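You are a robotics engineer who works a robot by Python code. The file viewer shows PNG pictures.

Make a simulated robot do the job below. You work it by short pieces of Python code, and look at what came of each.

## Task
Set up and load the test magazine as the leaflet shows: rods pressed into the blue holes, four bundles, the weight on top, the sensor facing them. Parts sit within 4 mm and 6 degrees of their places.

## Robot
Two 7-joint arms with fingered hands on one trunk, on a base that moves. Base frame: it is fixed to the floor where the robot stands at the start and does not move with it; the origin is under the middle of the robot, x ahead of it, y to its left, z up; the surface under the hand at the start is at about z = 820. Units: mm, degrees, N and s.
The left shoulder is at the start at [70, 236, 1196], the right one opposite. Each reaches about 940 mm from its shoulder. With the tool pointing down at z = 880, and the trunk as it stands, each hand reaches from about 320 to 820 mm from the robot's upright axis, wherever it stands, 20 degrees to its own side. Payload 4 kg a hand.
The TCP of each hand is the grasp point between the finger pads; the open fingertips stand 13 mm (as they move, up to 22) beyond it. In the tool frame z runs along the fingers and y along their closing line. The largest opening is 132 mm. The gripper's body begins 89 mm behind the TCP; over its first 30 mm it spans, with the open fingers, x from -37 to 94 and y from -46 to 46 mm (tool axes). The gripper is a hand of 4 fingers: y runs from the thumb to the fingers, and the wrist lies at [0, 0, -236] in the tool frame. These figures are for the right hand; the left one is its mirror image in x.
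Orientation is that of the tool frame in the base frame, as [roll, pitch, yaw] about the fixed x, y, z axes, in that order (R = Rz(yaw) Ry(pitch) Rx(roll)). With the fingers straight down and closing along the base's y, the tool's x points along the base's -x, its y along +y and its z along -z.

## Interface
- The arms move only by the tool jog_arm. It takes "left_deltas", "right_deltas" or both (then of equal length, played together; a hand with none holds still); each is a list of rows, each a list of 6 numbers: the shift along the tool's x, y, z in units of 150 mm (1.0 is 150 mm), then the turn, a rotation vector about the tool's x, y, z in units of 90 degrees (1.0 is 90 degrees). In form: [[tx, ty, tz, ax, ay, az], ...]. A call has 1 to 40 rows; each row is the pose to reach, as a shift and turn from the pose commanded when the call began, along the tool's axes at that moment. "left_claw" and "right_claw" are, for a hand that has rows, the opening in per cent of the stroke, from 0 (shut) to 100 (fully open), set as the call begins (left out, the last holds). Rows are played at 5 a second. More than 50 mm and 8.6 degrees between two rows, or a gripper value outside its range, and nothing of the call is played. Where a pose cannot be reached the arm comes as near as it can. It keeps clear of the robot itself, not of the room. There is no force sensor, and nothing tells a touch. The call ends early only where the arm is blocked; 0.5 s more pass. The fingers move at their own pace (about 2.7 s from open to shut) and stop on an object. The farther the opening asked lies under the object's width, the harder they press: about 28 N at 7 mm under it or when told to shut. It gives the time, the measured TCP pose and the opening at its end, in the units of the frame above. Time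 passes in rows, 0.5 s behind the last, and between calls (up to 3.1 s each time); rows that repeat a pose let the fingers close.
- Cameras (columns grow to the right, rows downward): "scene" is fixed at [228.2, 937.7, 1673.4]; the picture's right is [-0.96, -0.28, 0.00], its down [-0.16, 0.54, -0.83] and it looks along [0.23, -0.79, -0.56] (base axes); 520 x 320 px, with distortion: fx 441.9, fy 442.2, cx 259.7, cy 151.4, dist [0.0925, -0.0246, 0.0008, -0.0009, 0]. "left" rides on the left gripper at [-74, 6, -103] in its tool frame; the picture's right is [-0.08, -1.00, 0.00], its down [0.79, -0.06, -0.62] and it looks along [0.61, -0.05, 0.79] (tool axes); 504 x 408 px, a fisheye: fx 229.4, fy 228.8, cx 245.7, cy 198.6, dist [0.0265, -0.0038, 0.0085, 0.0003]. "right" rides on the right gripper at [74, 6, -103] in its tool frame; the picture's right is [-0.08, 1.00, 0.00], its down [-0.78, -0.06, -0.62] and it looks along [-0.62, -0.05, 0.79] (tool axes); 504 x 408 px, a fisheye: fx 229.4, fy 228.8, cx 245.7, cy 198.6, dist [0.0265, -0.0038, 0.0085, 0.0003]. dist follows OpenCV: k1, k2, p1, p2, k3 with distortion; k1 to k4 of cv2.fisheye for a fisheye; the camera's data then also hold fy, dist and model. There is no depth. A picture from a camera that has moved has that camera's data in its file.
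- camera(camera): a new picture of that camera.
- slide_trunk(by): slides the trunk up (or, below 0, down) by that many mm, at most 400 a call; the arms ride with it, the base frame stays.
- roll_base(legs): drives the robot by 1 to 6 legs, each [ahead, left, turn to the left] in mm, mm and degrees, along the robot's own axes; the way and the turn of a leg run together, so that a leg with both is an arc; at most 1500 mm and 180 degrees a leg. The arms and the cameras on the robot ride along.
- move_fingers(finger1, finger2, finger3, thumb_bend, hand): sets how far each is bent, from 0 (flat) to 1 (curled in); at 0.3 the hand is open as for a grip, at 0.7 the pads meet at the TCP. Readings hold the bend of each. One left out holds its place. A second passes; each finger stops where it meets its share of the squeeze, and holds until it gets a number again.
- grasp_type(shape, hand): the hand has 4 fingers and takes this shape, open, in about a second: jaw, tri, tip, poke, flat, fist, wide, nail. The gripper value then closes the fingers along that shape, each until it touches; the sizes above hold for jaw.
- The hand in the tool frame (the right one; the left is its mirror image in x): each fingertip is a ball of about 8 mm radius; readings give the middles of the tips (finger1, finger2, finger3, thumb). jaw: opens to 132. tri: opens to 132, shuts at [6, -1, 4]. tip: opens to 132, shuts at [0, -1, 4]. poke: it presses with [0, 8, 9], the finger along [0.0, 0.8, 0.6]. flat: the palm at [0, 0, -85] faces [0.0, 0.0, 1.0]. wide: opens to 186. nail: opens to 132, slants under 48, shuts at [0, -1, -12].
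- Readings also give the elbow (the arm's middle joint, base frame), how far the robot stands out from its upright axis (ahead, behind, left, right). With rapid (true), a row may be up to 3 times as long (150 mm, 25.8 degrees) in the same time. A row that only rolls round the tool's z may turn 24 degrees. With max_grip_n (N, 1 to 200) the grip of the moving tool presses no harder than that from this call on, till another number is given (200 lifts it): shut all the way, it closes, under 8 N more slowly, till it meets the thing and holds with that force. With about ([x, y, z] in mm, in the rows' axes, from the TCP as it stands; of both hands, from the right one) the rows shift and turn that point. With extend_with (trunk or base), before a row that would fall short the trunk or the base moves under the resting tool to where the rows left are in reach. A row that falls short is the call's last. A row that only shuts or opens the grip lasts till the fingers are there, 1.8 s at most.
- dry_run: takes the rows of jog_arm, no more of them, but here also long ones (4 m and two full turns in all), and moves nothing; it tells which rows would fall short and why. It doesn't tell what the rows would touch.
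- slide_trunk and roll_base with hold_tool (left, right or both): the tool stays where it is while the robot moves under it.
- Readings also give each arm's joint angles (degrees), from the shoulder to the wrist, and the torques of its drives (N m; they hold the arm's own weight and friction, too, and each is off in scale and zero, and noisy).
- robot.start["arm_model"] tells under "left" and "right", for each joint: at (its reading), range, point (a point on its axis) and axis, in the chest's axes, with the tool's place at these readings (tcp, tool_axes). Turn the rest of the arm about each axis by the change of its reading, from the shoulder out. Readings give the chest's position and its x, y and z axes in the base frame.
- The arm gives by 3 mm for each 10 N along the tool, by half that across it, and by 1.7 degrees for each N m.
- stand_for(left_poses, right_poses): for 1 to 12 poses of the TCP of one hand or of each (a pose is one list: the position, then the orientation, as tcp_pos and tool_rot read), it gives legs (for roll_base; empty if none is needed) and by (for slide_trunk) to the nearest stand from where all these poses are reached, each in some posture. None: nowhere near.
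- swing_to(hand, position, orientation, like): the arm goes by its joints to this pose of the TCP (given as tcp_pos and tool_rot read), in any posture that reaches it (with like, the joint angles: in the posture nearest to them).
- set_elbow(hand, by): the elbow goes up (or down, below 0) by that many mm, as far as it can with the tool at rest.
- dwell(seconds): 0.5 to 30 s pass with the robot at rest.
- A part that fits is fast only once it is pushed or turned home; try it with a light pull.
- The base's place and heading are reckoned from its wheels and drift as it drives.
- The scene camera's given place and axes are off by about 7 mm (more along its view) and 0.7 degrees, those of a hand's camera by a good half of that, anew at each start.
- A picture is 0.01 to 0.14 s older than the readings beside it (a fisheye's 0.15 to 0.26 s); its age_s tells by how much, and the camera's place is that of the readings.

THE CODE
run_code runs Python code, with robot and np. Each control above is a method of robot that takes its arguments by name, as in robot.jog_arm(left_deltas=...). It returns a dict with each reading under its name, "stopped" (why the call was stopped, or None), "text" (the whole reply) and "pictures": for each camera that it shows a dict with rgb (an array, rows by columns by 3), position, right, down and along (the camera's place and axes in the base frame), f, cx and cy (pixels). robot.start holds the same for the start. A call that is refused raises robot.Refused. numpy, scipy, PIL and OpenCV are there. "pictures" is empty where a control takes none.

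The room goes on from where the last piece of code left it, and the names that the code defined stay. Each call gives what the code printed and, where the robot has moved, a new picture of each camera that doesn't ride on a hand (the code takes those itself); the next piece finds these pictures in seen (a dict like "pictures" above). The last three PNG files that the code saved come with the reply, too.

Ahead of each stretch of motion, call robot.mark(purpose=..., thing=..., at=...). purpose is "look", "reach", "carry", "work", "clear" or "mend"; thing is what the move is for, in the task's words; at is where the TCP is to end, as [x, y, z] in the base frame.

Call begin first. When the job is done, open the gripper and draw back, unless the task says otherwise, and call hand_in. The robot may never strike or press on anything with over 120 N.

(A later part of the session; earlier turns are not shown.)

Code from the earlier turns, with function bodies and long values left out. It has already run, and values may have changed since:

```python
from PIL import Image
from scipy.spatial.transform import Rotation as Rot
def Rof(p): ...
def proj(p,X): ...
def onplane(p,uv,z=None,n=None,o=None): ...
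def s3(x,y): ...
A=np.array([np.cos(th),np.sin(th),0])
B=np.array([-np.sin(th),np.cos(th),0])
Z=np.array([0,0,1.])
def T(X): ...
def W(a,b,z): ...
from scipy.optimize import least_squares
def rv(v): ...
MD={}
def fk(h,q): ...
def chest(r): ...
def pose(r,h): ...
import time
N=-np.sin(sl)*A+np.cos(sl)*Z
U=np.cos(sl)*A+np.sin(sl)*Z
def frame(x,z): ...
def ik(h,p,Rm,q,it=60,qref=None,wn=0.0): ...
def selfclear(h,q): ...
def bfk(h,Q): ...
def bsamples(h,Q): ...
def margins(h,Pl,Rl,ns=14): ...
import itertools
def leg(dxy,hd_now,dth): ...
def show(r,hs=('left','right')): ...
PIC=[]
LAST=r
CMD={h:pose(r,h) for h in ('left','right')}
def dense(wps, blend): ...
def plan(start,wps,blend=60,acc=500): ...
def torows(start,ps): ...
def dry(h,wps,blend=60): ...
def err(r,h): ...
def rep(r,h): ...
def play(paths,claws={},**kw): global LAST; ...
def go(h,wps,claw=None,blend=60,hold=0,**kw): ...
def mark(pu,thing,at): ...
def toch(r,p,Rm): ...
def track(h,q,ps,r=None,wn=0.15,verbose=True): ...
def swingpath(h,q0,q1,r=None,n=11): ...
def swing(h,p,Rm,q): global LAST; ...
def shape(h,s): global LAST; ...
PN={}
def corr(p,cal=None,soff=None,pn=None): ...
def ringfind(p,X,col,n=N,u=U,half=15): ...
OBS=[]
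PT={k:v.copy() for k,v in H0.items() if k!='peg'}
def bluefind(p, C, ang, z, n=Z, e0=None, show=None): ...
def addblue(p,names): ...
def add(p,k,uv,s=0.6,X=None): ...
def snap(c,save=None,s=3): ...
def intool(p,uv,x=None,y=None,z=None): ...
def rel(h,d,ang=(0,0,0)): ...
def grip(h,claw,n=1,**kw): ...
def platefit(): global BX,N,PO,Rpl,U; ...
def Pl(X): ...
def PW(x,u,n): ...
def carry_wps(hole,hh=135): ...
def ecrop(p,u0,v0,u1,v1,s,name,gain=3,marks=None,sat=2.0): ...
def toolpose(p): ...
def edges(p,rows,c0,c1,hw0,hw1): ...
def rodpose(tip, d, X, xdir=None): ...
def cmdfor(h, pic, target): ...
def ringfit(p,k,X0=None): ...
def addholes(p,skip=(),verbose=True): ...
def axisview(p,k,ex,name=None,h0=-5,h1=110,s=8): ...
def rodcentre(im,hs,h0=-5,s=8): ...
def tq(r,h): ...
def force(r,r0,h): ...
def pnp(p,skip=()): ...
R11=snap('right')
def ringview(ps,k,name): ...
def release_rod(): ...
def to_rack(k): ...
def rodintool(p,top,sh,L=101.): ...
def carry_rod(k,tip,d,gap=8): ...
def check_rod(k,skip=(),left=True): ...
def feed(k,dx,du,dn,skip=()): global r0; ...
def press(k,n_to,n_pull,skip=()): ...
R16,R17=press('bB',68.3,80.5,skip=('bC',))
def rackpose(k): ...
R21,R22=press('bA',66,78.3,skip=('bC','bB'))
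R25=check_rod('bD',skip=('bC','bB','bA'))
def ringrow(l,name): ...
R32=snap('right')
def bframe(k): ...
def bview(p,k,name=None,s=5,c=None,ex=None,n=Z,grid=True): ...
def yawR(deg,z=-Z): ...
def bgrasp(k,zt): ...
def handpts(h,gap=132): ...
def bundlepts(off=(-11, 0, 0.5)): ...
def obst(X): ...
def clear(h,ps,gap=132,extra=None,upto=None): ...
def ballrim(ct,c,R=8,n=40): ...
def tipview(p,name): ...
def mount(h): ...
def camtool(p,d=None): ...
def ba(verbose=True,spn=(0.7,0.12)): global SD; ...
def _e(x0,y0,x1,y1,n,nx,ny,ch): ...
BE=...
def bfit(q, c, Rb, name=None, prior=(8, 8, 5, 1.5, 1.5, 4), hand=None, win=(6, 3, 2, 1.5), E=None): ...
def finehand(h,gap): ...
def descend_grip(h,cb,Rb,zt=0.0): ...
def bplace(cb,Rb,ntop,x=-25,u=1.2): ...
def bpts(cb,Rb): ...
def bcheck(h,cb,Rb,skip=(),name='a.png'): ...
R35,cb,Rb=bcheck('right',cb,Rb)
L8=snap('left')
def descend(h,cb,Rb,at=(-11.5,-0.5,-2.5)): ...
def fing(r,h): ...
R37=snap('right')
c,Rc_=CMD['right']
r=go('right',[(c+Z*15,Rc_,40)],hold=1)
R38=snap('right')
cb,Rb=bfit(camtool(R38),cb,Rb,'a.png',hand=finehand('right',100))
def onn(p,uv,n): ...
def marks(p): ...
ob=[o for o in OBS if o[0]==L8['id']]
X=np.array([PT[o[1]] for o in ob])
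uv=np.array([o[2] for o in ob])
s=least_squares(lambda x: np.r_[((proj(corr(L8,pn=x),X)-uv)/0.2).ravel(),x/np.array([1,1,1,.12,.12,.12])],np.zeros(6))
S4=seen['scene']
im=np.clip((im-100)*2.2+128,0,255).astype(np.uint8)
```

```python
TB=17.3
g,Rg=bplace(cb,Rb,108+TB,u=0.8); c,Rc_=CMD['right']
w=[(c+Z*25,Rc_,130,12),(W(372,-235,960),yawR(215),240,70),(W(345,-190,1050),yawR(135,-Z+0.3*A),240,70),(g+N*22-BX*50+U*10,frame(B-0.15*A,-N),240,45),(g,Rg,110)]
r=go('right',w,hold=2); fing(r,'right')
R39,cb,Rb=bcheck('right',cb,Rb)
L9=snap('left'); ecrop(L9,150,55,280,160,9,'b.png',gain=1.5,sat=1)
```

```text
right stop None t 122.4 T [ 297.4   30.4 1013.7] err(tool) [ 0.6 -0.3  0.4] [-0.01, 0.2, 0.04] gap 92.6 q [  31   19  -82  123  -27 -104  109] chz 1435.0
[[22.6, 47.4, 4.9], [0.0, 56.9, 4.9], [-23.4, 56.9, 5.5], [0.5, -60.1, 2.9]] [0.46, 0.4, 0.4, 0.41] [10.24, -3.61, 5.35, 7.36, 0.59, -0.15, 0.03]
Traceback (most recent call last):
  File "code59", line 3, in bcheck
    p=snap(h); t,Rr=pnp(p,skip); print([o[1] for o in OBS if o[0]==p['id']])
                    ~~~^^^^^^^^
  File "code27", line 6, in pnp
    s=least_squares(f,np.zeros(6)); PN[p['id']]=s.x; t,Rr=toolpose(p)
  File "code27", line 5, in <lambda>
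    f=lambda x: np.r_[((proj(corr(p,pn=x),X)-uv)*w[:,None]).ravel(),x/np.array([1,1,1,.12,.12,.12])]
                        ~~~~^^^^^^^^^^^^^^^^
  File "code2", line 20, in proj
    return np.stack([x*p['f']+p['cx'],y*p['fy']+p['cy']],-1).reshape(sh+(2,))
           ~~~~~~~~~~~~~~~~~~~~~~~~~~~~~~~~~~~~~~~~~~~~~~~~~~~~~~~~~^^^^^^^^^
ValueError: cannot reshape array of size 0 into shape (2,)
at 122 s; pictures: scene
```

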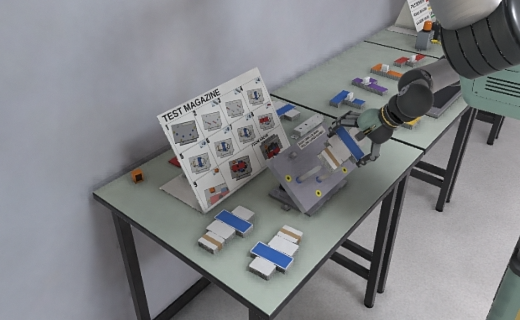

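```python
R39=PIC[-1]; cb,Rb=bfit(camtool(R39),cb,Rb,'a.png',hand=finehand('right',100)); print('in hand',cb,np.degrees(Rot.from_matrix(Rb).as_rotvec()))
def onplate(t,Rr,cb,Rb): return Pl(t+Rr@cb),np.degrees(Rot.from_matrix(frame(BX,-N).T@Rr@Rb).as_rotvec()).round(2).tolist()
print('pic',onplate(*toolpose(R39),cb,Rb)); print('cmd',onplate(*CMD['right'],cb,Rb)); print('read',onplate(*pose(LAST,'right'),cb,Rb))
def pnp2(l,skip=()):
    addholes(l,skip); ob=[o for o in OBS if o[0]==l['id']]
    if not ob: return
    X=np.array([PT[o[1]] for o in ob]); uv=np.array([o[2] for o in ob])
    s=least_squares(lambda x: np.r_[((proj(corr(l,pn=x),X)-uv)/0.2).ravel(),x/np.array([1,1,1,.12,.12,.12])],np.zeros(6)); PN[l['id']]=s.x; print('pn',s.x.round(2).tolist())
L9=snap('left'); pnp2(L9,('bA','bB','bC','bD'))
t,Rr=CMD['right']; cw,Rw=bfit(corr(L9),t+Rr@cb,Rr@Rb,prior=(3,3,1,.5,.5,1),win=(5,4,4)); print('left cam',onplate(np.zeros(3),np.eye(3),cw,Rw))
ecrop(L9,150,55,280,160,9,'b.png',gain=1.5,sat=1,marks=np.vstack([marks(L9),proj(corr(L9),np.c_[BE[:,:2],np.zeros(len(BE))]@Rw.T+cw)]))
```

```text
bfit n 87 med 0.45 d [0.28, -0.43, -0.33, -0.36, 1.6, -0.64]
in hand [-11.4  -1.1  -3. ] [-0.1  1.6 -0.2]
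pic (array([-25.7,   0.1, 125.7]), [-0.26, 1.78, -0.6])
cmd (array([-24.7,   0.4, 125.6]), [-0.36, 1.6, -0.64])
read (array([-24.2,   0. , 125.1]), [-0.37, 1.79, -0.61])
51 left ['yA r9.5 n72 e0.12', 'yB r9.7 n55 e0.21', 'yC r9.4 n67 e0.16', 'yD r9.6 n72 e0.17']
pn [-0.02, 0.62, -0.15, -0.07, 0.01, -0.02]
bfit n 88 med 0.25 d [-1.14, 1.67, 0.82, 0.23, -1.29, 0.72]
left cam (array([-25.8,   2.1, 124.8]), [-0.13, 0.31, 0.08])
at 122 s; pictures: a.png, b.png
```

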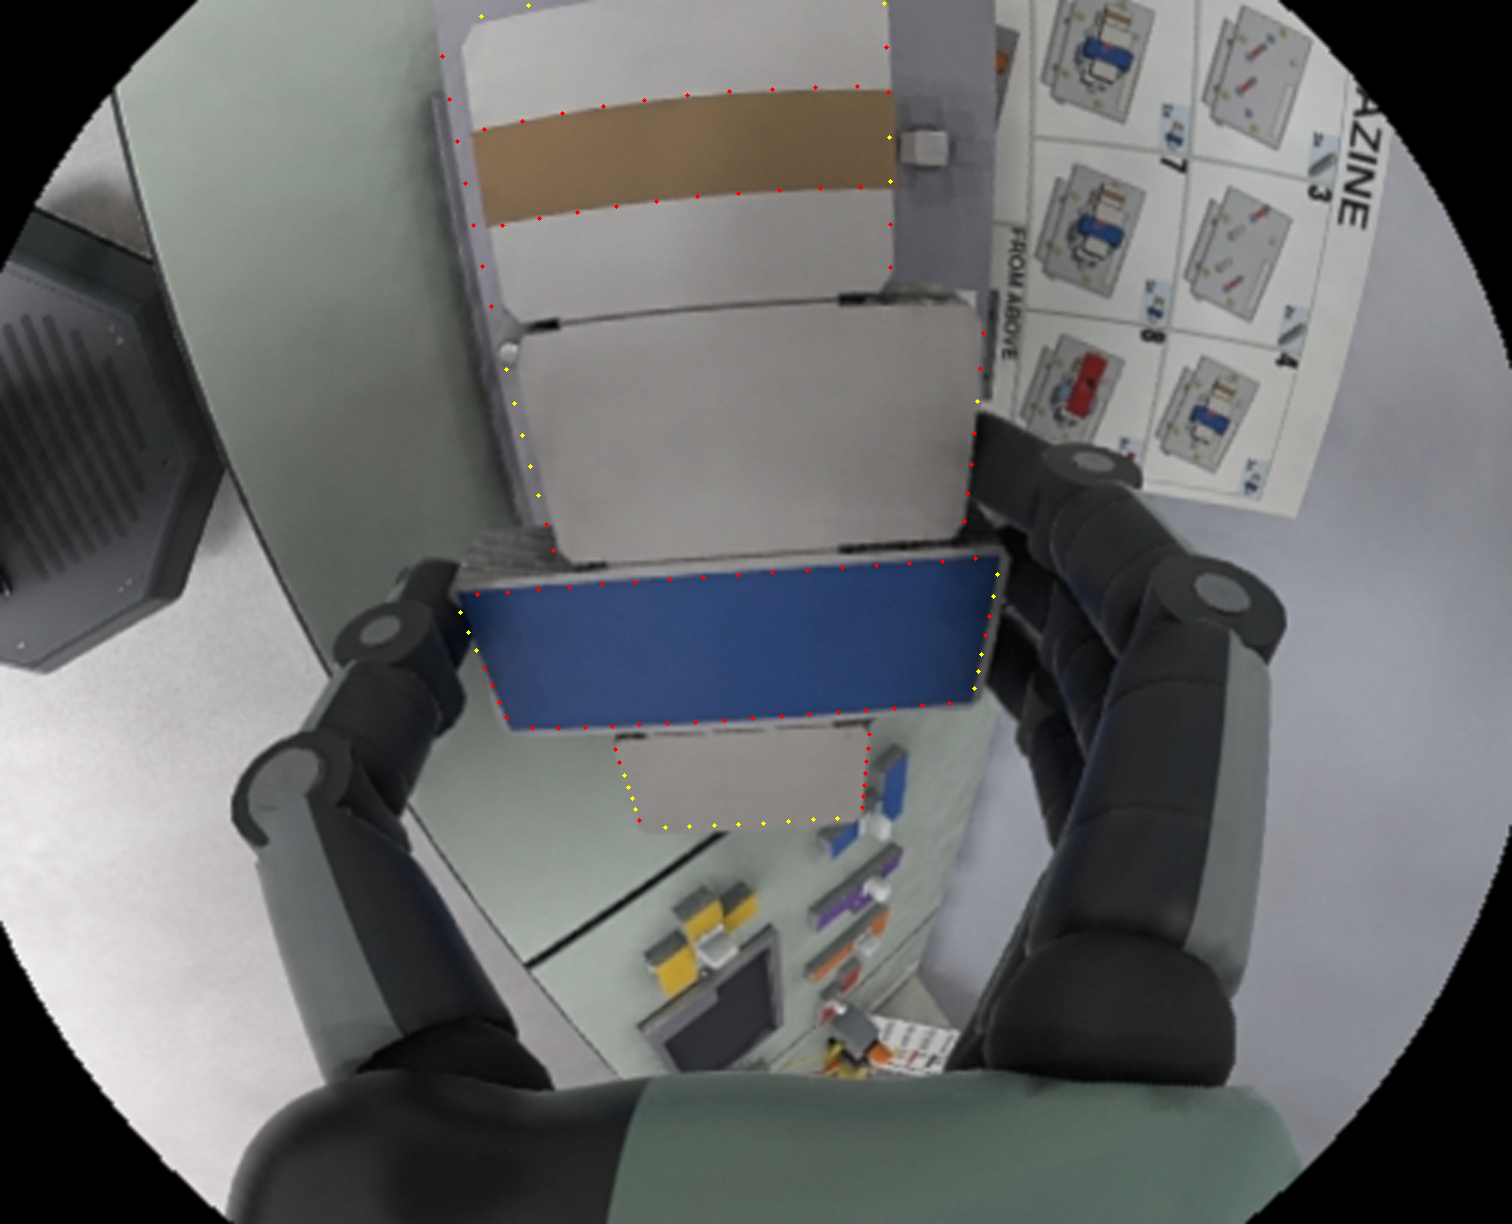

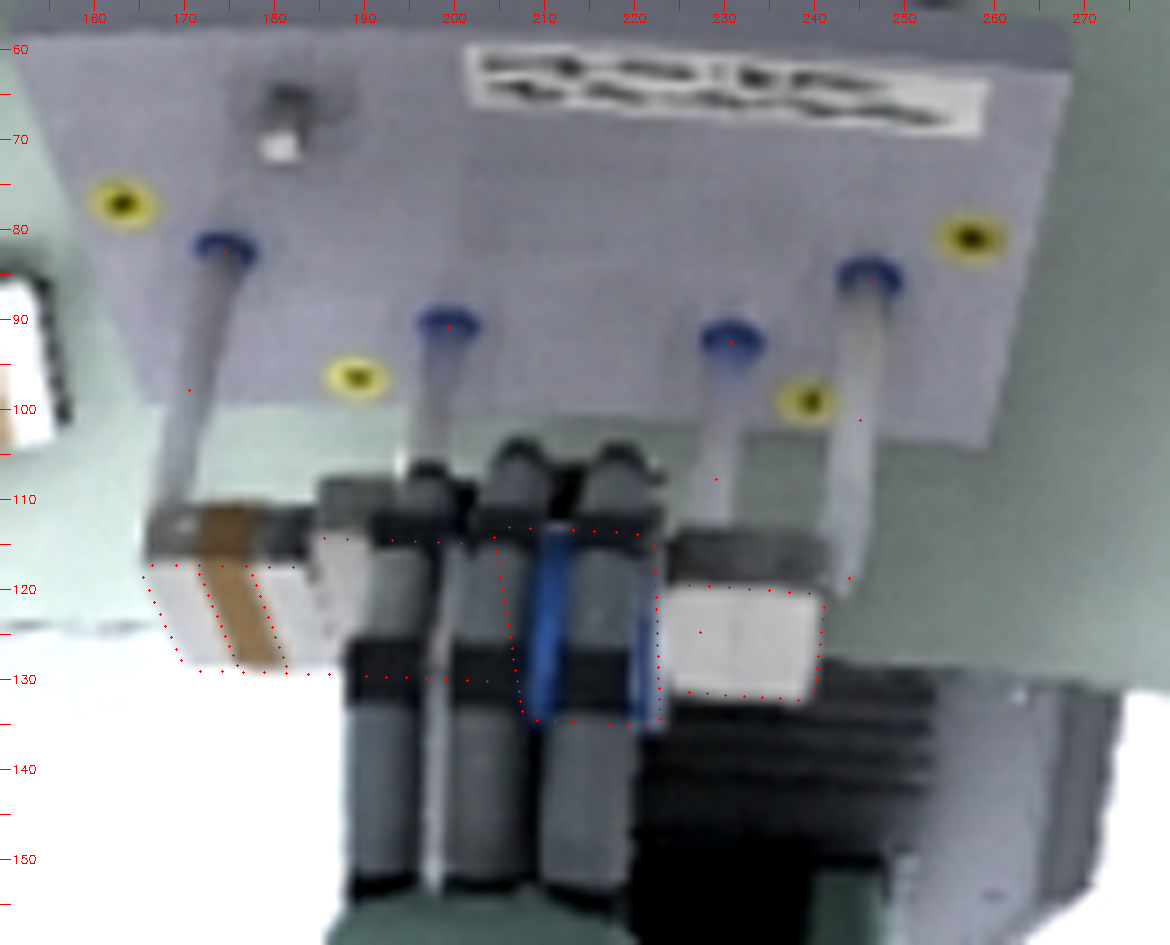

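```python
cb,Rb=bfit(camtool(R39),np.array([-11.7,-0.7,-2.7]),rv(np.radians([0.2,0,0.4])),hand=finehand('right',100),win=(1.5,1.25)); print('in hand',cb,np.degrees(Rot.from_matrix(Rb).as_rotvec()))
r0=LAST; c,Rc_=CMD['right']; c=c+BX*0.3
r=go('right',[(c-N*28,Rc_,45,5),(c-N*90,Rc_,80,5),(c-N*107.5-U*0.6,Rc_,35)],hold=1); print('F',force(r,r0,'right')); fing(r,'right')
R40=snap('right'); pnp2(R40,('bB','bC','bD')); cb2,Rb2=bfit(camtool(R40),cb,Rb,'a.png',hand=finehand('right',100),win=(2.5,1.5)); print('in hand',cb2,np.degrees(Rot.from_matrix(Rb2).as_rotvec()))
print('pic',onplate(*toolpose(R40),cb2,Rb2)); print('cmd',onplate(*CMD['right'],cb2,Rb2)); print('read',onplate(*pose(LAST,'right'),cb2,Rb2))
```

```text
bfit n 101 med 0.14 d [0.23, -0.1, 0.03, 0.08, -0.36, -0.09]
in hand [-11.5  -0.8  -2.7] [ 0.3 -0.4  0.3]
right stop None t 125.4 T [365.1  30.3 932.5] err(tool) [ 0.4  0.1 -1.3] [-0.01, 0.26, -0.04] gap 92.6 q [ 42  18 -93 106 -26 -87 119] chz 1435.0
F [ 0.1  4.7 -4.2]
[[22.6, 47.4, 4.9], [0.0, 56.9, 4.9], [-23.4, 56.9, 5.5], [0.5, -60.1, 2.9]] [0.46, 0.4, 0.4, 0.41] [14.23, -2.41, 6.5, 5.9, 0.75, -0.45, 0.08]
52 right ['yB r9.4 n72 e0.01', 'yC r9.4 n72 e0.07', 'yD r9.3 n55 e0.15']
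pn [0.49, -0.25, 0.42, 0.05, -0.02, -0.1]
bfit n 106 med 0.11 d [0.03, -0.07, 0.0, -0.0, 0.13, 0.01]
in hand [-11.4  -0.9  -2.7] [ 0.3 -0.2  0.3]
pic (array([-24. ,  -0.3,  17.9]), [0.1, 0.15, -0.11])
cmd (array([-24.5,   0.1,  17.8]), [0.05, -0.2, -0.09])
read (array([-24.1,   0.1,  19. ]), [0.04, 0.06, -0.13])
at 125 s; pictures: scene, a.png
```

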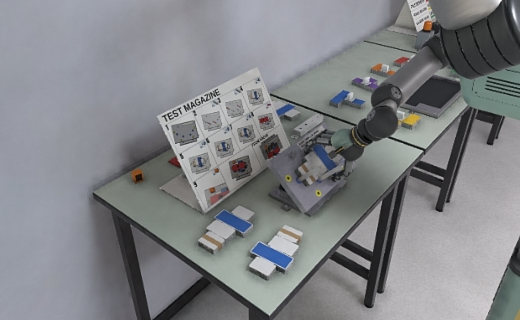

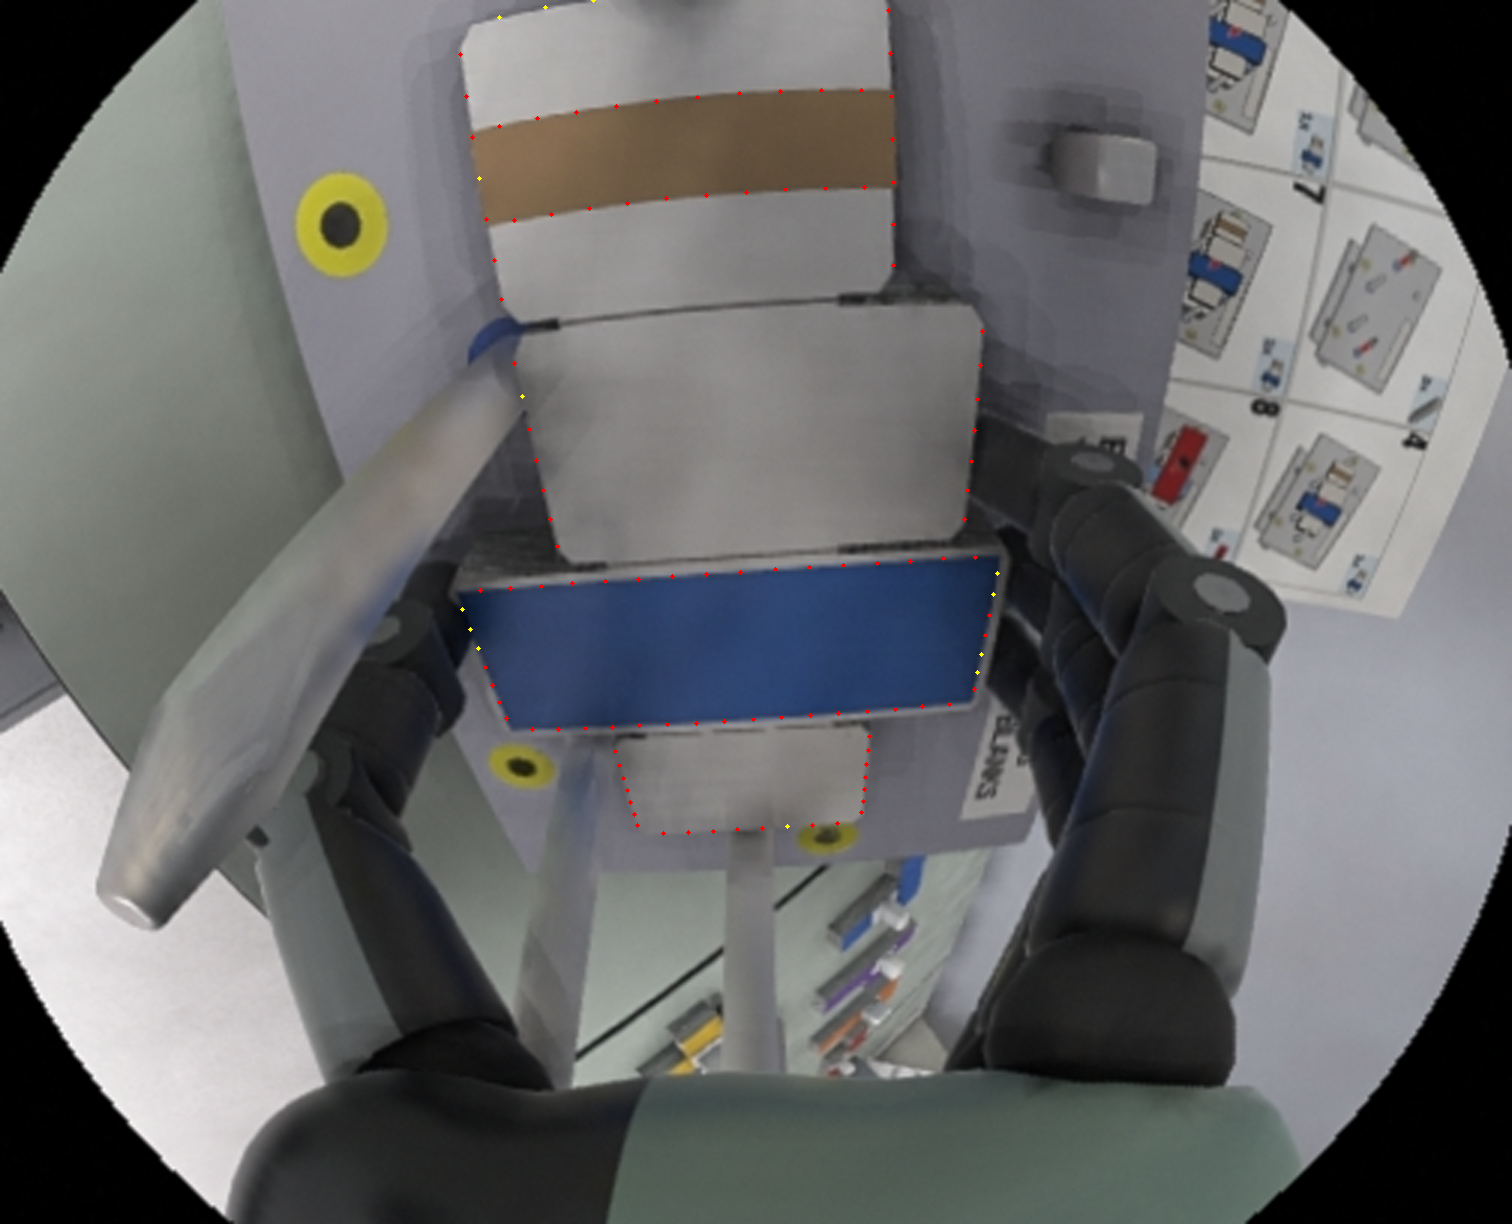

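```python
CMD['left']=pose(LAST,'left')
c,Rc_=CMD['right']
wr=[(c+N*115,Rc_,160,12),(W(340,-130,1075),frame(B,-N-0.5*Z),240,80),(W(560,-290,1010),yawR(-4.6,-Z+0.2*A),240)]
ps=plan(CMD['right'],wr); clear('right',ps,122); dry('right',wr)
g1,Rg1=bgrasp('B1',882)
dry('left',[(W(420,200,1250),yawR(140)),(g1+Z*80,Rg1),(g1-Z*47,Rg1)])
pc,Rc2=toch(LAST,g1+Z*50,Rg1)
for q0 in ([20,5,5,70,-20,-90,15],[40,30,-60,80,-50,-60,60],[60,50,-90,80,-60,-20,110]):
    q,e=ik('left',pc,Rc2,q0); print(q,e); 
swingpath('left',np.array(LAST['left_joint angles']),q)
```

```text
23 {'hand': {'plate': (9, 0), 'rods': (20, 0), 'leaf': (144, 22), 'table': (60, 0), 'wall': (256, 22)}}
23 every row is in reach
right fingertips at the last pose, as now bent (base frame): [[401.0, -538.0, 1008.0], [377.0, -537.0, 1004.0], [357.0, -526.0, 999.0], [430.0, -433.0, 1008.0]]
22 left hand would fall short: row 14, 15, 16, 17, 18, 19, 20, 21, 22 (row 14: joint 3, 7 at its end (1 is at the shoulder); short by 28.0 mm and 4.0 degrees; another posture of the arm reaches the last pose; with extend_with the robot looks for a place from which the rows are in reach)
left fingertips at the last pose, as now bent (base frame): [[613.0, 60.0, 829.0], [621.0, 82.0, 829.0], [629.0, 103.0, 829.0], [480.0, 135.0, 830.0]]
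[  17.7   -1.    17.6   87.   -25.1 -104.9   10.2] 0.004282958137307621
[  15.9    3.6    6.4   88.     6.7 -104.3  -11.1] 0.001201951788286912
[ 65.6  44.3 -84.8  77.6 -74.3 -14.3 123. ] 0.21736413247529818
[ 400  -39 1411] z [-0. -0. -1.] elbow [ 202  197 1709] 102
[ 429  -34 1381] z [-0.  -0.1 -1. ] elbow [ 238  224 1680] 139
[ 457  -24 1347] z [-0.  -0.1 -1. ] elbow [ 269  252 1644] 161
[ 483   -8 1307] z [-0.  -0.2 -1. ] elbow [ 292  279 1604] 180
[ 506   14 1263] z [ 0.  -0.2 -1. ] elbow [ 308  307 1561] 200
[ 524   45 1213] z [ 0.  -0.3 -1. ] elbow [ 316  334 1516] 218
[ 534   83 1158] z [ 0.  -0.3 -1. ] elbow [ 315  360 1471] 232
[ 535  130 1100] z [ 0.  -0.2 -1. ] elbow [ 306  386 1428] 241
[ 525  184 1041] z [ 0.  -0.2 -1. ] elbow [ 289  411 1389] 247
[503 246 984] z [ 0.  -0.1 -1. ] elbow [ 266  435 1354] 250
[467 314 932] z [ 0.  0. -1.] elbow [ 238  457 1325] 253
at 125 s; pictures: scene
```

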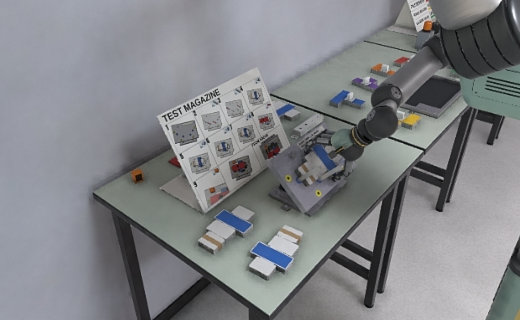

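```python
g2,Rg2=bgrasp('B2',884)
wl=[(W(370,230,1230),yawR(230),240,150),(g2+Z*70,Rg2,240,50),(g2,Rg2,160)]
ps=plan(CMD['left'],wl); clear('left',ps,122)
gl,Rgl=bplace(np.array([-11.5,-0.8,-2.7]),np.eye(3),108+TB,u=0.8)
wl2=[(g2-Z*48,Rg2),(g2,Rg2),(W(310,350,960),yawR(325)),(W(310,290,1050),yawR(405,-Z+0.3*A)),(gl+N*22+BX*50+U*10,frame(B+0.15*A,-N)),(gl,Rgl),(gl-N*90,Rgl)]
dry('left',wl); dry('left',wl+wl2)
```

```text
22 {'hand': {'plate': (114, 15), 'rods': (142, 21), 'leaf': (183, 21), 'table': (49, 21), 'wall': (389, 0)}}
22 every row is in reach
left fingertips at the last pose, as now bent (base frame): [[350.0, 221.0, 878.0], [343.0, 199.0, 878.0], [336.0, 177.0, 878.0], [486.0, 153.0, 879.0]]
25 left hand would fall short: row 17, 18, 19, 20, 21, 22, 23, 24, 25 (row 17: joint 3, 7 at its end (1 is at the shoulder); short by 6.0 mm and 117.0 degrees; the last pose is in reach with the trunk moved by -200.0 mm; with extend_with the robot looks for a place from which the rows are in reach)
left fingertips at the last pose, as now bent (base frame): [[383.0, -156.0, 988.0], [392.0, -134.0, 988.0], [401.0, -113.0, 988.0], [286.0, -88.0, 893.0]]
at 125 s; pictures: scene
```

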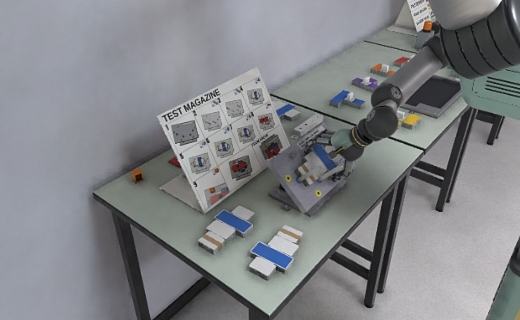

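```python
def torows(start,ps):
    p0,R0=start; out=[]; pv=np.zeros(3)
    for p,Rm in ps:
        v=Rot.from_matrix(R0.T@Rm).as_rotvec(); a=np.linalg.norm(v)
        if a>1e-6:
            v2=v*(1-2*np.pi/a)
            if np.linalg.norm(v2-pv)<np.linalg.norm(v-pv): v=v2
        pv=v; out.append([float(x) for x in np.r_[R0.T@(p-p0)/150,np.degrees(v)/90]])
    return out
dry('left',wl+wl2)
_=track('left',LAST['left_joint angles'],plan(CMD['left'],wl+wl2))
```

```text
25 left hand would fall short: row 22, 23, 24, 25 (row 22: joint 4, 5 at its end (1 is at the shoulder); short by 51.0 mm and 18.0 degrees; the last pose is in reach with the trunk moved by -200.0 mm; with extend_with the robot looks for a place from which the rows are in reach)
left fingertips at the last pose, as now bent (base frame): [[383.0, -156.0, 988.0], [392.0, -134.0, 988.0], [401.0, -113.0, 988.0], [286.0, -88.0, 893.0]]
[[ 145   -1 -117   83  -68   58  -96    0  101]
 [ 137   22 -116  109  -70   38  -70    0  190]
 [ 125   45 -119  123  -74   18  -52    0  248]
 [  96   59 -115  122  -71   -7  -38    0  278]
 [  61   59 -100  104  -58  -22  -44    0  278]
 [  61   65  -91  111  -67  -20  -13    0  287]
 [  66   71  -91  120  -68  -19   28    0  283]
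 [  68   73  -89  132  -69  -26   75    0  232]
 [  78   57 -103  143  -75  -45  139    0  141]
 [   9   28  -53  136  -56 -101  108    0   83]]
[ 43  27 -92 114 -33 -86 124   0 175]
at 125 s; pictures: scene
```

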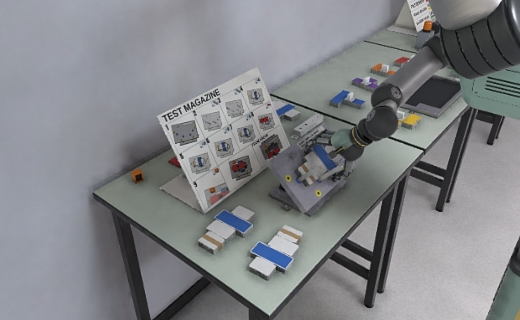

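```python
def lcarry(v,gl,Rgl,y0=325):
    if v==0: return [(W(335,340,950),yawR(y0)),(W(400,230,1040),yawR(400)),(W(380,70,1070),yawR(445,-Z+0.25*A)),(gl+N*18+U*12,frame(B,-N-0.15*Z)),(gl,Rgl)]
    if v==1: return [(W(335,340,950),yawR(y0)),(W(400,260,1030),yawR(400,-Z+0.2*A)),(W(390,130,1055),yawR(440,-Z+0.5*A)),(gl+N*18+U*25+BX*25,Rgl),(gl,Rgl)]
    if v==2: return [(W(335,340,950),yawR(y0)),(W(380,250,1030),yawR(400,-Z+0.1*B)),(W(370,110,1060),yawR(440,-Z+0.3*A+0.25*B)),(gl+N*20+U*15+BX*15,frame(B,-N+0.15*B)),(gl,Rgl)]
for v in range(3):
    w_=wl+[(g2-Z*48,Rg2),(g2,Rg2)]+lcarry(v,gl,Rgl)
    dry('left',w_+[(gl-N*90,Rgl)])
    clear('left',plan((g2,Rg2),lcarry(v,gl,Rgl))[:-2],100,bpts(np.array([-11.5,-0.8,-2.7]),np.eye(3)))
```

```text
26 left hand would fall short: row 23, 24, 25, 26 (row 23: joint 5, 7 at its end (1 is at the shoulder); short by 36.0 mm and 19.0 degrees; the last pose is in reach with the trunk moved by -200.0 mm; with extend_with the robot looks for a place from which the rows are in reach)
left fingertips at the last pose, as now bent (base frame): [[383.0, -156.0, 988.0], [392.0, -134.0, 988.0], [401.0, -113.0, 988.0], [286.0, -88.0, 893.0]]
27 {'hand': {'plate': (37, 15), 'rods': (39, 25), 'leaf': (193, 0), 'table': (51, 0), 'wall': (423, 17)}, 'load': {'plate': (41, 0), 'rods': (24, 25), 'leaf': (161, 14), 'table': (52, 0), 'wall': (399, 16)}}
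26 left hand would fall short: row 23, 24, 25, 26 (row 23: joint 5, 7 at its end (1 is at the shoulder); short by 61.0 mm and 24.0 degrees; the last pose is in reach with the trunk moved by -200.0 mm; with extend_with the robot looks for a place from which the rows are in reach)
left fingertips at the last pose, as now bent (base frame): [[383.0, -156.0, 988.0], [392.0, -134.0, 988.0], [401.0, -113.0, 988.0], [286.0, -88.0, 893.0]]
26 {'hand': {'plate': (48, 17), 'rods': (19, 23), 'leaf': (193, 0), 'table': (51, 0), 'wall': (424, 18)}, 'load': {'plate': (41, 0), 'rods': (22, 25), 'leaf': (165, 13), 'table': (52, 0), 'wall': (398, 16)}}
26 left hand would fall short: row 22, 23, 24, 25, 26 (row 22: joint 5, 7 at its end (1 is at the shoulder); short by 21.0 mm and 10.0 degrees; the last pose is in reach with the trunk moved by -200.0 mm; with extend_with the robot looks for a place from which the rows are in reach)
left fingertips at the last pose, as now bent (base frame): [[383.0, -156.0, 988.0], [392.0, -134.0, 988.0], [401.0, -113.0, 988.0], [286.0, -88.0, 893.0]]
28 {'hand': {'plate': (43, 17), 'rods': (27, 26), 'leaf': (193, 0), 'table': (51, 0), 'wall': (441, 18)}, 'load': {'plate': (41, 0), 'rods': (21, 27), 'leaf': (170, 9), 'table': (52, 0), 'wall': (417, 15)}}
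at 125 s; pictures: scene
```

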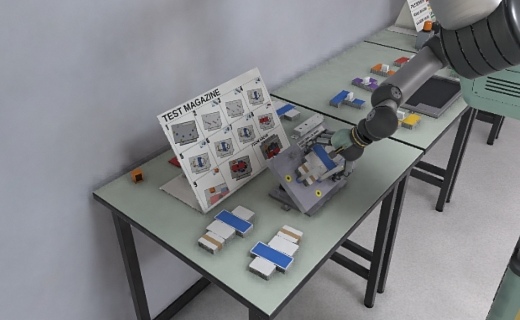

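```python
def swingclear(h,q0,q1,n=25,gap=132):
    c,Rb=chest(LAST); Q=np.linspace(q0,q1,n); t,Rr,pts,axs=bfk(h,Q); ps=[(Rb@t[i]+c,Rb@Rr[i]) for i in range(n)]; clear(h,ps,gap)
    Ps,rs=bsamples(h,Q); d=obst(Ps@Rb.T+c); print('arm',{k:int((v-rs).min()) for k,v in d.items()})
    a,b=ps[0][0],ps[-1][0]; u=(b-a)/np.linalg.norm(b-a); print('off line',int(max(np.linalg.norm(np.cross(p-a,u)) for p,_ in ps)))
q0=np.array(LAST['left_joint angles'])
for g_,Rg_,qs in ((g2,Rg2,[-5,15,-10,105,-25,-100,-150]),(g1,Rg1,[20,15,-20,85,-25,-95,30])):
    pc,Rc2=toch(LAST,g_+Z*45,Rg_); q,e=ik('left',pc,Rc2,qs); print(q,e); swingpath('left',q0,q,n=7); swingclear('left',q0,q)
```

```text
[   5.8  -20.5   43.2  112.7  -57.4 -112.6 -163.8] 0.07602270800007538
[ 400  -39 1411] z [-0. -0. -1.] elbow [ 202  197 1709] 102
[ 335 -202 1338] z [-0.  -0.3 -1. ] elbow [ 283  175 1614] 144
[ 278 -327 1416] z [-0.  -0.8 -0.7] elbow [ 325  160 1498] 171
[ 366 -313 1551] z [ 0.2 -1.  -0.2] elbow [ 323  151 1373] 168
[ 565 -135 1509] z [ 0.7 -0.7 -0.1] elbow [ 274  146 1253] 127
[ 609  124 1217] z [ 0.7 -0.3 -0.6] elbow [ 179  142 1157] 80
[313 323 928] z [-0. -0. -1.] elbow [  47  135 1106] 53
25 {'hand': {'plate': (41, 22), 'rods': (112, 23), 'leaf': (116, 22), 'table': (93, 24), 'wall': (218, 19)}}
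arm {'plate': 116, 'rods': 145, 'leaf': 211, 'table': 173, 'wall': 288}
off line 269
[  17.9   -1.2   18.6   86.   -28.4 -104.3   12.7] 0.16383402617678552
[ 400  -39 1411] z [-0. -0. -1.] elbow [ 202  197 1709] 102
[ 392 -195 1363] z [ 0.  -0.4 -0.9] elbow [ 280  194 1624] 148
[ 401 -310 1426] z [ 0.1 -0.8 -0.6] elbow [ 327  197 1518] 178
[ 513 -290 1506] z [ 0.4 -0.9 -0.2] elbow [ 336  204 1402] 186
[ 674 -119 1436] z [ 0.8 -0.6 -0.3] elbow [ 305  214 1286] 164
[ 694  120 1184] z [ 0.7 -0.2 -0.7] elbow [ 233  227 1184] 125
[467 314 926] z [-0.  0. -1.] elbow [ 125  240 1113] 107
25 {'hand': {'plate': (55, 24), 'rods': (157, 24), 'leaf': (14, 22), 'table': (92, 24), 'wall': (137, 20)}}
arm {'plate': 51, 'rods': 150, 'leaf': 116, 'table': 172, 'wall': 217}
off line 301
at 125 s; pictures: none, as the robot has not moved
```

```python
def selfmotion(h,q,p,Rm,sgn=-1,n=120,step=3,every=8):
    pc,Rc2=toch(LAST,p,Rm); q,e=ik(h,pc,Rc2,q); lo,hi=MD[h]['rng'].T; c,Rb=chest(LAST); prev=None; out=[]
    for i in range(n):
        t,Rr,pts,axs=fk(h,q); J=np.vstack([np.cross(axs,t-pts).T,200*axs.T]); v=np.linalg.svd(J)[2][-1]
        if prev is None: v=v*np.sign(fk(h,q+v)[2][3,2]-pts[3,2])*sgn
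        elif v@prev<0: v=-v
        prev=v; out.append(q)
        if i%every==0: print(q.astype(int),'elbow',T(Rb@pts[3]+c).astype(int),int(selfclear(h,q)))
        qn=q+v*step
        if (qn<lo).any() or (qn>hi).any(): print('limit',q.astype(int)); break
        q,e=ik(h,pc,Rc2,qn)
    return out
_=selfmotion('left',[61,59,-100,104,-58,-22,-44],g2,Rg2)
```

```text
[ 62  59 -99 105 -59 -22 -44] elbow [ 165  522 1335] 279
[ 48  60 -81 104 -66 -25 -47] elbow [ 143  523 1305] 275
[ 35  58 -63 103 -73 -30 -50] elbow [ 122  518 1274] 267
[ 23  53 -46 102 -80 -35 -54] elbow [ 100  504 1239] 254
limit [ 19  51 -39 101 -83 -38 -55]
at 125 s; pictures: none, as the robot has not moved
```

```python
for P1,y1 in ((W(380,330,1080),250),(W(400,330,1150),200)):
    o=track('left',LAST['left_joint angles'],plan(CMD['left'],[(P1,yawR(y1))]),verbose=False); qa=o[-1,:7]; print('jog end',o[-1].astype(int))
    for g_,Rg_,qs in ((g2+Z*50,rv(B*-0.2)@Rg2,[-5,20,-20,110,-25,-100,-150]),(g1+Z*50-A*30,rv(B*-0.2)@Rg1,[15,20,-20,95,-25,-95,30])):
        pc,Rc2=toch(LAST,g_,Rg_); q,e=ik('left',pc,Rc2,qs); print(q,e); swingpath('left',qa,q,n=5); swingclear('left',qa,q)
```

```text
jog end [ 103   59 -115  113  -74    0  -57    0  285]
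[  -2.   -22.5   42.6  120.6  -51.6  -98.5 -170.7] 0.023153659798420077
[ 380  330 1079] z [ 0.  0. -1.] elbow [ 188  523 1467] 285
[ 481   47 1157] z [ 0.4 -0.4 -0.8] elbow [ 273  433 1377] 252
[ 526  -70 1326] z [ 0.7 -0.6 -0.4] elbow [ 266  330 1241] 185
[ 588  128 1268] z [ 0.9 -0.2 -0.4] elbow [ 162  227 1131] 106
[313 323 933] z [ 0.2 -0.  -1. ] elbow [   2  123 1105] 10
25 {'hand': {'plate': (74, 21), 'rods': (126, 4), 'leaf': (149, 21), 'table': (85, 24), 'wall': (258, 18)}}
arm {'plate': 143, 'rods': 146, 'leaf': 246, 'table': 176, 'wall': 341}
off line 416
[  6.3  -5.   21.3 102.  -27.8 -96.    8.4] 0.0006393094396994462
[ 380  330 1079] z [ 0.  0. -1.] elbow [ 188  523 1467] 285
[ 519   97 1140] z [ 0.5 -0.3 -0.8] elbow [ 259  454 1387] 260
[ 596  -10 1261] z [ 0.7 -0.5 -0.5] elbow [ 263  376 1268] 211
[ 642  135 1212] z [ 0.8 -0.1 -0.6] elbow [ 191  298 1155] 143
[437 314 931] z [ 0.2  0.  -1. ] elbow [  58  218 1093] 100
25 {'hand': {'plate': (62, 24), 'rods': (124, 4), 'leaf': (69, 22), 'table': (82, 24), 'wall': (206, 19)}}
arm {'plate': 58, 'rods': 124, 'leaf': 170, 'table': 174, 'wall': 292}
off line 442
jog end [ 117   56 -120  111  -77   10 -107    0  277]
[  -2.   -22.5   42.6  120.6  -51.6  -98.5 -170.7] 0.023153659798420077
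[ 400  330 1149] z [ 0.  0. -1.] elbow [ 188  512 1517] 277
[ 484   37 1200] z [ 0.4 -0.4 -0.8] elbow [ 287  421 1425] 251
[ 508 -105 1366] z [ 0.6 -0.7 -0.3] elbow [ 289  320 1273] 193
[ 594  102 1307] z [ 0.9 -0.3 -0.4] elbow [ 180  221 1142] 107
[313 323 933] z [ 0.2 -0.  -1. ] elbow [   2  123 1105] 10
25 {'hand': {'plate': (82, 22), 'rods': (132, 23), 'leaf': (150, 21), 'table': (85, 24), 'wall': (260, 19)}}
arm {'plate': 142, 'rods': 146, 'leaf': 245, 'table': 176, 'wall': 334}
off line 444
[  6.3  -5.   21.3 102.  -27.8 -96.    8.4] 0.0006393094396994462
[ 400  330 1149] z [ 0.  0. -1.] elbow [ 188  512 1517] 277
[ 526   82 1189] z [ 0.4 -0.3 -0.8] elbow [ 272  442 1433] 258
[ 589  -47 1307] z [ 0.7 -0.5 -0.4] elbow [ 284  367 1299] 217
[ 652  109 1249] z [ 0.8 -0.2 -0.5] elbow [ 207  292 1167] 144
[437 314 931] z [ 0.2  0.  -1. ] elbow [  58  218 1093] 100
25 {'hand': {'plate': (62, 24), 'rods': (128, 24), 'leaf': (68, 22), 'table': (82, 24), 'wall': (203, 16)}}
arm {'plate': 58, 'rods': 124, 'leaf': 170, 'table': 174, 'wall': 286}
off line 441
at 125 s; pictures: none, as the robot has not moved
```

```python
for P1,tl,yw in ((W(450,230,1200),55,90),(W(470,200,1250),70,90),(W(480,120,1220),55,110),(W(450,280,1120),45,90)):
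    R1_=rv(-B*np.radians(tl))@yawR(yw)
    for qs in ([10,20,-30,110,-10,-70,20],):
        pc,Rc2=toch(LAST,P1,R1_); q,e=ik('left',pc,Rc2,qs); print(T(P1),T(R1_[:,2]),q,e); swingpath('left',q0,q,n=5); swingclear('left',q0,q)
```

```text
[ 450.  230. 1200.] [ 0.8  0.  -0.6] [  1.5 -20.9  19.5 142.7 -48.5 -84.8  20.3] 0.10191946429032572
[ 400  -39 1411] z [-0. -0. -1.] elbow [ 202  197 1709] 102
[ 234 -242 1295] z [-0.2 -0.4 -0.9] elbow [ 312  166 1549] 159
[ 170 -328 1496] z [-0.2 -0.9 -0.2] elbow [ 318  145 1357] 122
[ 431 -127 1562] z [ 0.6 -0.8  0.2] elbow [ 216  133 1189] 92
[ 450  229 1199] z [ 0.8  0.  -0.6] elbow [  29  123 1107] 34
25 {'hand': {'plate': (153, 24), 'rods': (184, 24), 'leaf': (264, 23), 'table': (306, 24), 'wall': (344, 22)}}
arm {'plate': 251, 'rods': 151, 'leaf': 353, 'table': 229, 'wall': 387}
off line 294
[ 470.  200. 1250.] [ 0.9 -0.  -0.3] [ 15.6  25.7 -44.7 142.7  83.9 -66.8 -37.5] 0.27958841142333635
[ 400  -39 1411] z [-0. -0. -1.] elbow [ 202  197 1709] 102
[ 311 -255 1315] z [-0.2 -0.7 -0.7] elbow [ 315  236 1563] 178
[ 294 -299 1517] z [-0.1 -1.   0.3] elbow [ 333  278 1380] 206
[ 485  -43 1533] z [ 0.8 -0.4  0.5] elbow [ 251  322 1218] 175
[ 470  200 1249] z [ 0.9 -0.  -0.3] elbow [  99  368 1130] 101
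25 {'hand': {'plate': (182, 24), 'rods': (223, 24), 'leaf': (263, 23), 'table': (348, 24), 'wall': (334, 20)}}
arm {'plate': 268, 'rods': 223, 'leaf': 361, 'table': 252, 'wall': 385}
off line 211
[ 480.  120. 1220.] [ 0.8  0.  -0.6] [ 30.6  33.6 -49.1 135.   13.2 -94.5  63.7] 0.00964965954614929
[ 400  -39 1411] z [-0. -0. -1.] elbow [ 202  197 1709] 102
[ 403 -180 1292] z [ 0.1 -0.5 -0.9] elbow [ 306  248 1583] 176
[ 414 -260 1345] z [ 0.3 -0.9 -0.4] elbow [ 333  302 1424] 216
[ 507 -123 1365] z [ 0.8 -0.6 -0.1] elbow [ 278  356 1277] 207
[ 480  119 1219] z [ 0.8  0.  -0.6] elbow [ 162  410 1185] 161
25 {'hand': {'plate': (163, 24), 'rods': (202, 24), 'leaf': (246, 21), 'table': (330, 24), 'wall': (329, 22)}}
arm {'plate': 258, 'rods': 250, 'leaf': 336, 'table': 307, 'wall': 378}
off line 226
[ 450.  280. 1120.] [ 0.7  0.  -0.7] [ -1.8 -18.7  17.6 134.7  -6.4 -85.1 -19.2] 0.08285214893386769
[ 400  -39 1411] z [-0. -0. -1.] elbow [ 202  197 1709] 102
[ 231 -286 1321] z [-0.2 -0.5 -0.8] elbow [ 315  169 1544] 163
[ 214 -345 1585] z [-0.2 -1.   0.1] elbow [ 317  151 1346] 152
[ 529  -61 1566] z [ 0.8 -0.6  0.3] elbow [ 206  141 1178] 90
[ 449  279 1119] z [ 0.7  0.  -0.7] elbow [  10  134 1102] 22
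25 {'hand': {'plate': (126, 24), 'rods': (169, 24), 'leaf': (208, 22), 'table': (234, 24), 'wall': (281, 19)}}
arm {'plate': 202, 'rods': 149, 'leaf': 298, 'table': 224, 'wall': 370}
off line 296
at 125 s; pictures: none, as the robot has not moved
```

```python
def tiltR(yw,tl,side=0): return rv(A*np.radians(side))@rv(-B*np.radians(tl))@yawR(yw)
def dry2(h,ps_list):
    return robot.dry_run(**{h+'_deltas':torows(CMD[h],ps_list)})['text'].split('\n')[0]
pa=plan(CMD['left'],wl)[3::4]+[(g2-Z*48,Rg2)]
t0=time.time()
for (a1,b1,z1,y1,t1),(a2,b2,z2,t2) in itertools.product([(420,330,1000,380,30),(450,330,1030,400,50),(400,360,1000,360,45)],[(470,200,1090,55),(430,150,1080,45),(400,120,1060,60),(500,120,1120,40)]):
    w_=[(g2,Rg2),(W(a1,b1,z1),tiltR(y1,t1)),(W(a2,b2,z2),tiltR(445,t2)),(gl+N*18+U*15+BX*10,Rgl),(gl,Rgl)]
    pb=plan((g2-Z*48,Rg2),w_); k=int(np.ceil(len(pb)/31)); print((a1,b1,z1,y1,t1),(a2,b2,z2,t2),len(pb),dry2('left',pa+pb[k-1::k]+[(gl,Rgl),(gl-N*90,Rgl)])[:150])
print(time.time()-t0)
```

```text
(420, 330, 1000, 380, 30) (470, 200, 1090, 55) 32 left hand would fall short: row 21, 22, 23, 24 (row 21: the arm would meet the other arm; short by 67.0 mm and 9.0 degrees; the last pose is in reach 
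(420, 330, 1000, 380, 30) (430, 150, 1080, 45) 30 left hand would fall short: row 31, 32, 33, 34, 35, 36, 37, 38 (row 31: joint 5, 7 at its end (1 is at the shoulder); short by 17.0 mm and 3.0 degrees
(420, 330, 1000, 380, 30) (400, 120, 1060, 60) 31 left hand would fall short: row 33, 34, 35, 36, 37, 38, 39 (row 33: the arm would meet the other arm; short by 15.0 mm and 2.0 degrees; the last pose 
(420, 330, 1000, 380, 30) (500, 120, 1120, 40) 32 left hand would fall short: row 20, 21, 22, 23, 24 (row 20: joint 5, 7 at its end (1 is at the shoulder); short by 93.0 mm and 3.0 degrees; the last p
(450, 330, 1030, 400, 50) (470, 200, 1090, 55) 32 left hand would fall short: row 21, 22, 23, 24 (row 21: the arm would meet the other arm; short by 66.0 mm and 8.0 degrees; the last pose is in reach 
(450, 330, 1030, 400, 50) (430, 150, 1080, 45) 31 left hand would fall short: row 32, 33, 34, 35, 36, 37, 38, 39 (row 32: joint 5, 7 at its end (1 is at the shoulder); short by 25.0 mm and 3.0 degrees
(450, 330, 1030, 400, 50) (400, 120, 1060, 60) 31 left hand would fall short: row 33, 34, 35, 36, 37, 38, 39 (row 33: the arm would meet the other arm; short by 14.0 mm and 2.0 degrees; the last pose 
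(450, 330, 1030, 400, 50) (500, 120, 1120, 40) 32 left hand would fall short: row 20, 21, 22, 23, 24 (row 20: joint 5, 7 at its end (1 is at the shoulder); short by 91.0 mm and 3.0 degrees; the last p
(400, 360, 1000, 360, 45) (470, 200, 1090, 55) 32 left hand would fall short: row 21, 22, 23, 24 (row 21: the arm would meet the other arm; short by 67.0 mm and 8.0 degrees; the last pose is in reach 
(400, 360, 1000, 360, 45) (430, 150, 1080, 45) 31 left hand would fall short: row 32, 33, 34, 35, 36, 37, 38, 39 (row 32: joint 5, 7 at its end (1 is at the shoulder); short by 23.0 mm and 4.0 degrees
(400, 360, 1000, 360, 45) (400, 120, 1060, 60) 31 left hand would fall short: row 33, 34, 35, 36, 37, 38, 39 (row 33: the arm would meet the other arm; short by 14.0 mm and 2.0 degrees; the last pose 
(400, 360, 1000, 360, 45) (500, 120, 1120, 40) 32 left hand would fall short: row 20, 21, 22, 23, 24 (row 20: joint 5, 7 at its end (1 is at the shoulder); short by 91.0 mm and 3.0 degrees; the last p
45.386383295059204
at 125 s; pictures: scene
```

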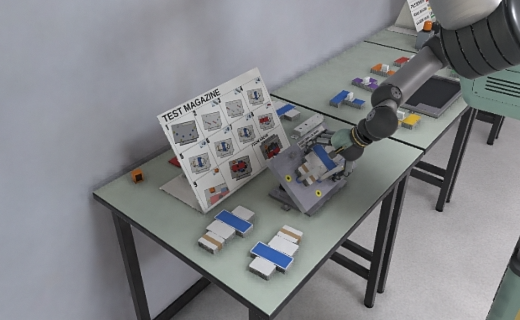

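```python
o=track('left',LAST['left_joint angles'],plan(CMD['left'],wl+[(W(420,330,1000),tiltR(380,30)),(W(430,200,1070),tiltR(430,45))]),wn=0.02,verbose=False); print(o[-1].astype(int))
_=selfmotion('left',o[-1,:7],W(430,200,1070),tiltR(430,45),n=90)
```

```text
[ 59  55 -83 131 -58 -66 121   0 188]
[ 59  55 -83 131 -58 -66 121] elbow [ 182  507 1325] 188
[ 44  55 -66 131 -60 -68 114] elbow [ 155  505 1284] 188
[ 30  51 -49 131 -61 -70 105] elbow [ 125  496 1243] 188
[ 17  46 -35 131 -59 -72  92] elbow [  90  478 1202] 188
[  7  40 -24 131 -51 -73  76] elbow [  54  454 1169] 188
[  0  36 -19 132 -39 -75  58] elbow [  24  434 1149] 180
[ -3  33 -18 132 -23 -75  40] elbow [   2  419 1137] 168
[ -6  30 -20 133  -7 -75  23] elbow [ -12  405 1129] 157
[ -7  27 -22 133   8 -75   6] elbow [ -19  389 1121] 145
[ -7  24 -25 132  25 -75 -10] elbow [ -22  369 1112] 134
[ -7  19 -26 132  40 -74 -28] elbow [ -21  340 1102] 124
[ -6  12 -25 131  53 -73 -47] elbow [ -22  297 1091] 115
at 125 s; pictures: none, as the robot has not moved
```

```python
c,Rc_=CMD['right']; mark('clear','bundle',c+N*115)
r=play({'right':[(c,Rc_)]*3},{'right':92}); fing(r,'right')
if r['right_finger_gap']>108:
    mark('reach','bundle',g2-Z*46)
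    pr=plan(CMD['right'],wr); pl=plan(CMD['left'],wl)
    r=play({'right':pr,'left':pl+[pl[-1]]*2},{'left':92}); fing(r,'left')
    L10=snap('left'); cb,Rb=bfit(camtool(L10),np.array([-11,0,46.5]),np.eye(3),'a.png',hand=finehand('left',121)); print(cb,np.degrees(Rot.from_matrix(Rb).as_rotvec()))
    R41=snap('right','b.png',3)
```

```text
right stop None t 127.3 T [365.   31.4 929.7] err(tool) [ 1.6 -1.8  0.8] [0.19, 0.27, 0.1] gap 121.8 q [ 42  18 -93 106 -26 -86 119] chz 1434.5
[[23.3, 69.0, 4.8], [-0.2, 67.8, 5.0], [-22.9, 68.6, 5.3], [0.5, -71.8, 4.5]] [0.33, 0.33, 0.33, 0.33] [13.14, -3.39, 6.44, 5.67, 0.72, -0.29, 0.02]
right stop None t 133.0 T [ 559.1 -289.1 1009.1] err(tool) [-1.1 -0.8  0.7] [0.08, -0.07, -0.08] gap 121.9 q [  26    5   -3   85   29 -102   67] chz 1431.5
left stop None t 133.0 T [312.  324.4 883. ] err(tool) [-1.3  1.3  1. ] [-0.2, -0.0, 0.29] gap 119.5 q [  80   56 -125  108  -49  -17  -38] chz 1431.5
[[-23.8, 67.9, 5.1], [0.5, 67.6, 4.9], [22.7, 67.5, 4.9], [0.0, -70.7, 3.0]] [0.33, 0.33, 0.33, 0.34] [14.8, 3.57, 5.12, 1.16, -0.18, 0.16, 0.07]
bfit n 123 med 0.11 d [2.03, -1.75, -0.68, 0.19, 0.02, -0.65]
[-9.  -1.8 45.8] [ 0.2  0.  -0.6]
at 133 s; pictures: scene, a.png, b.png
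```

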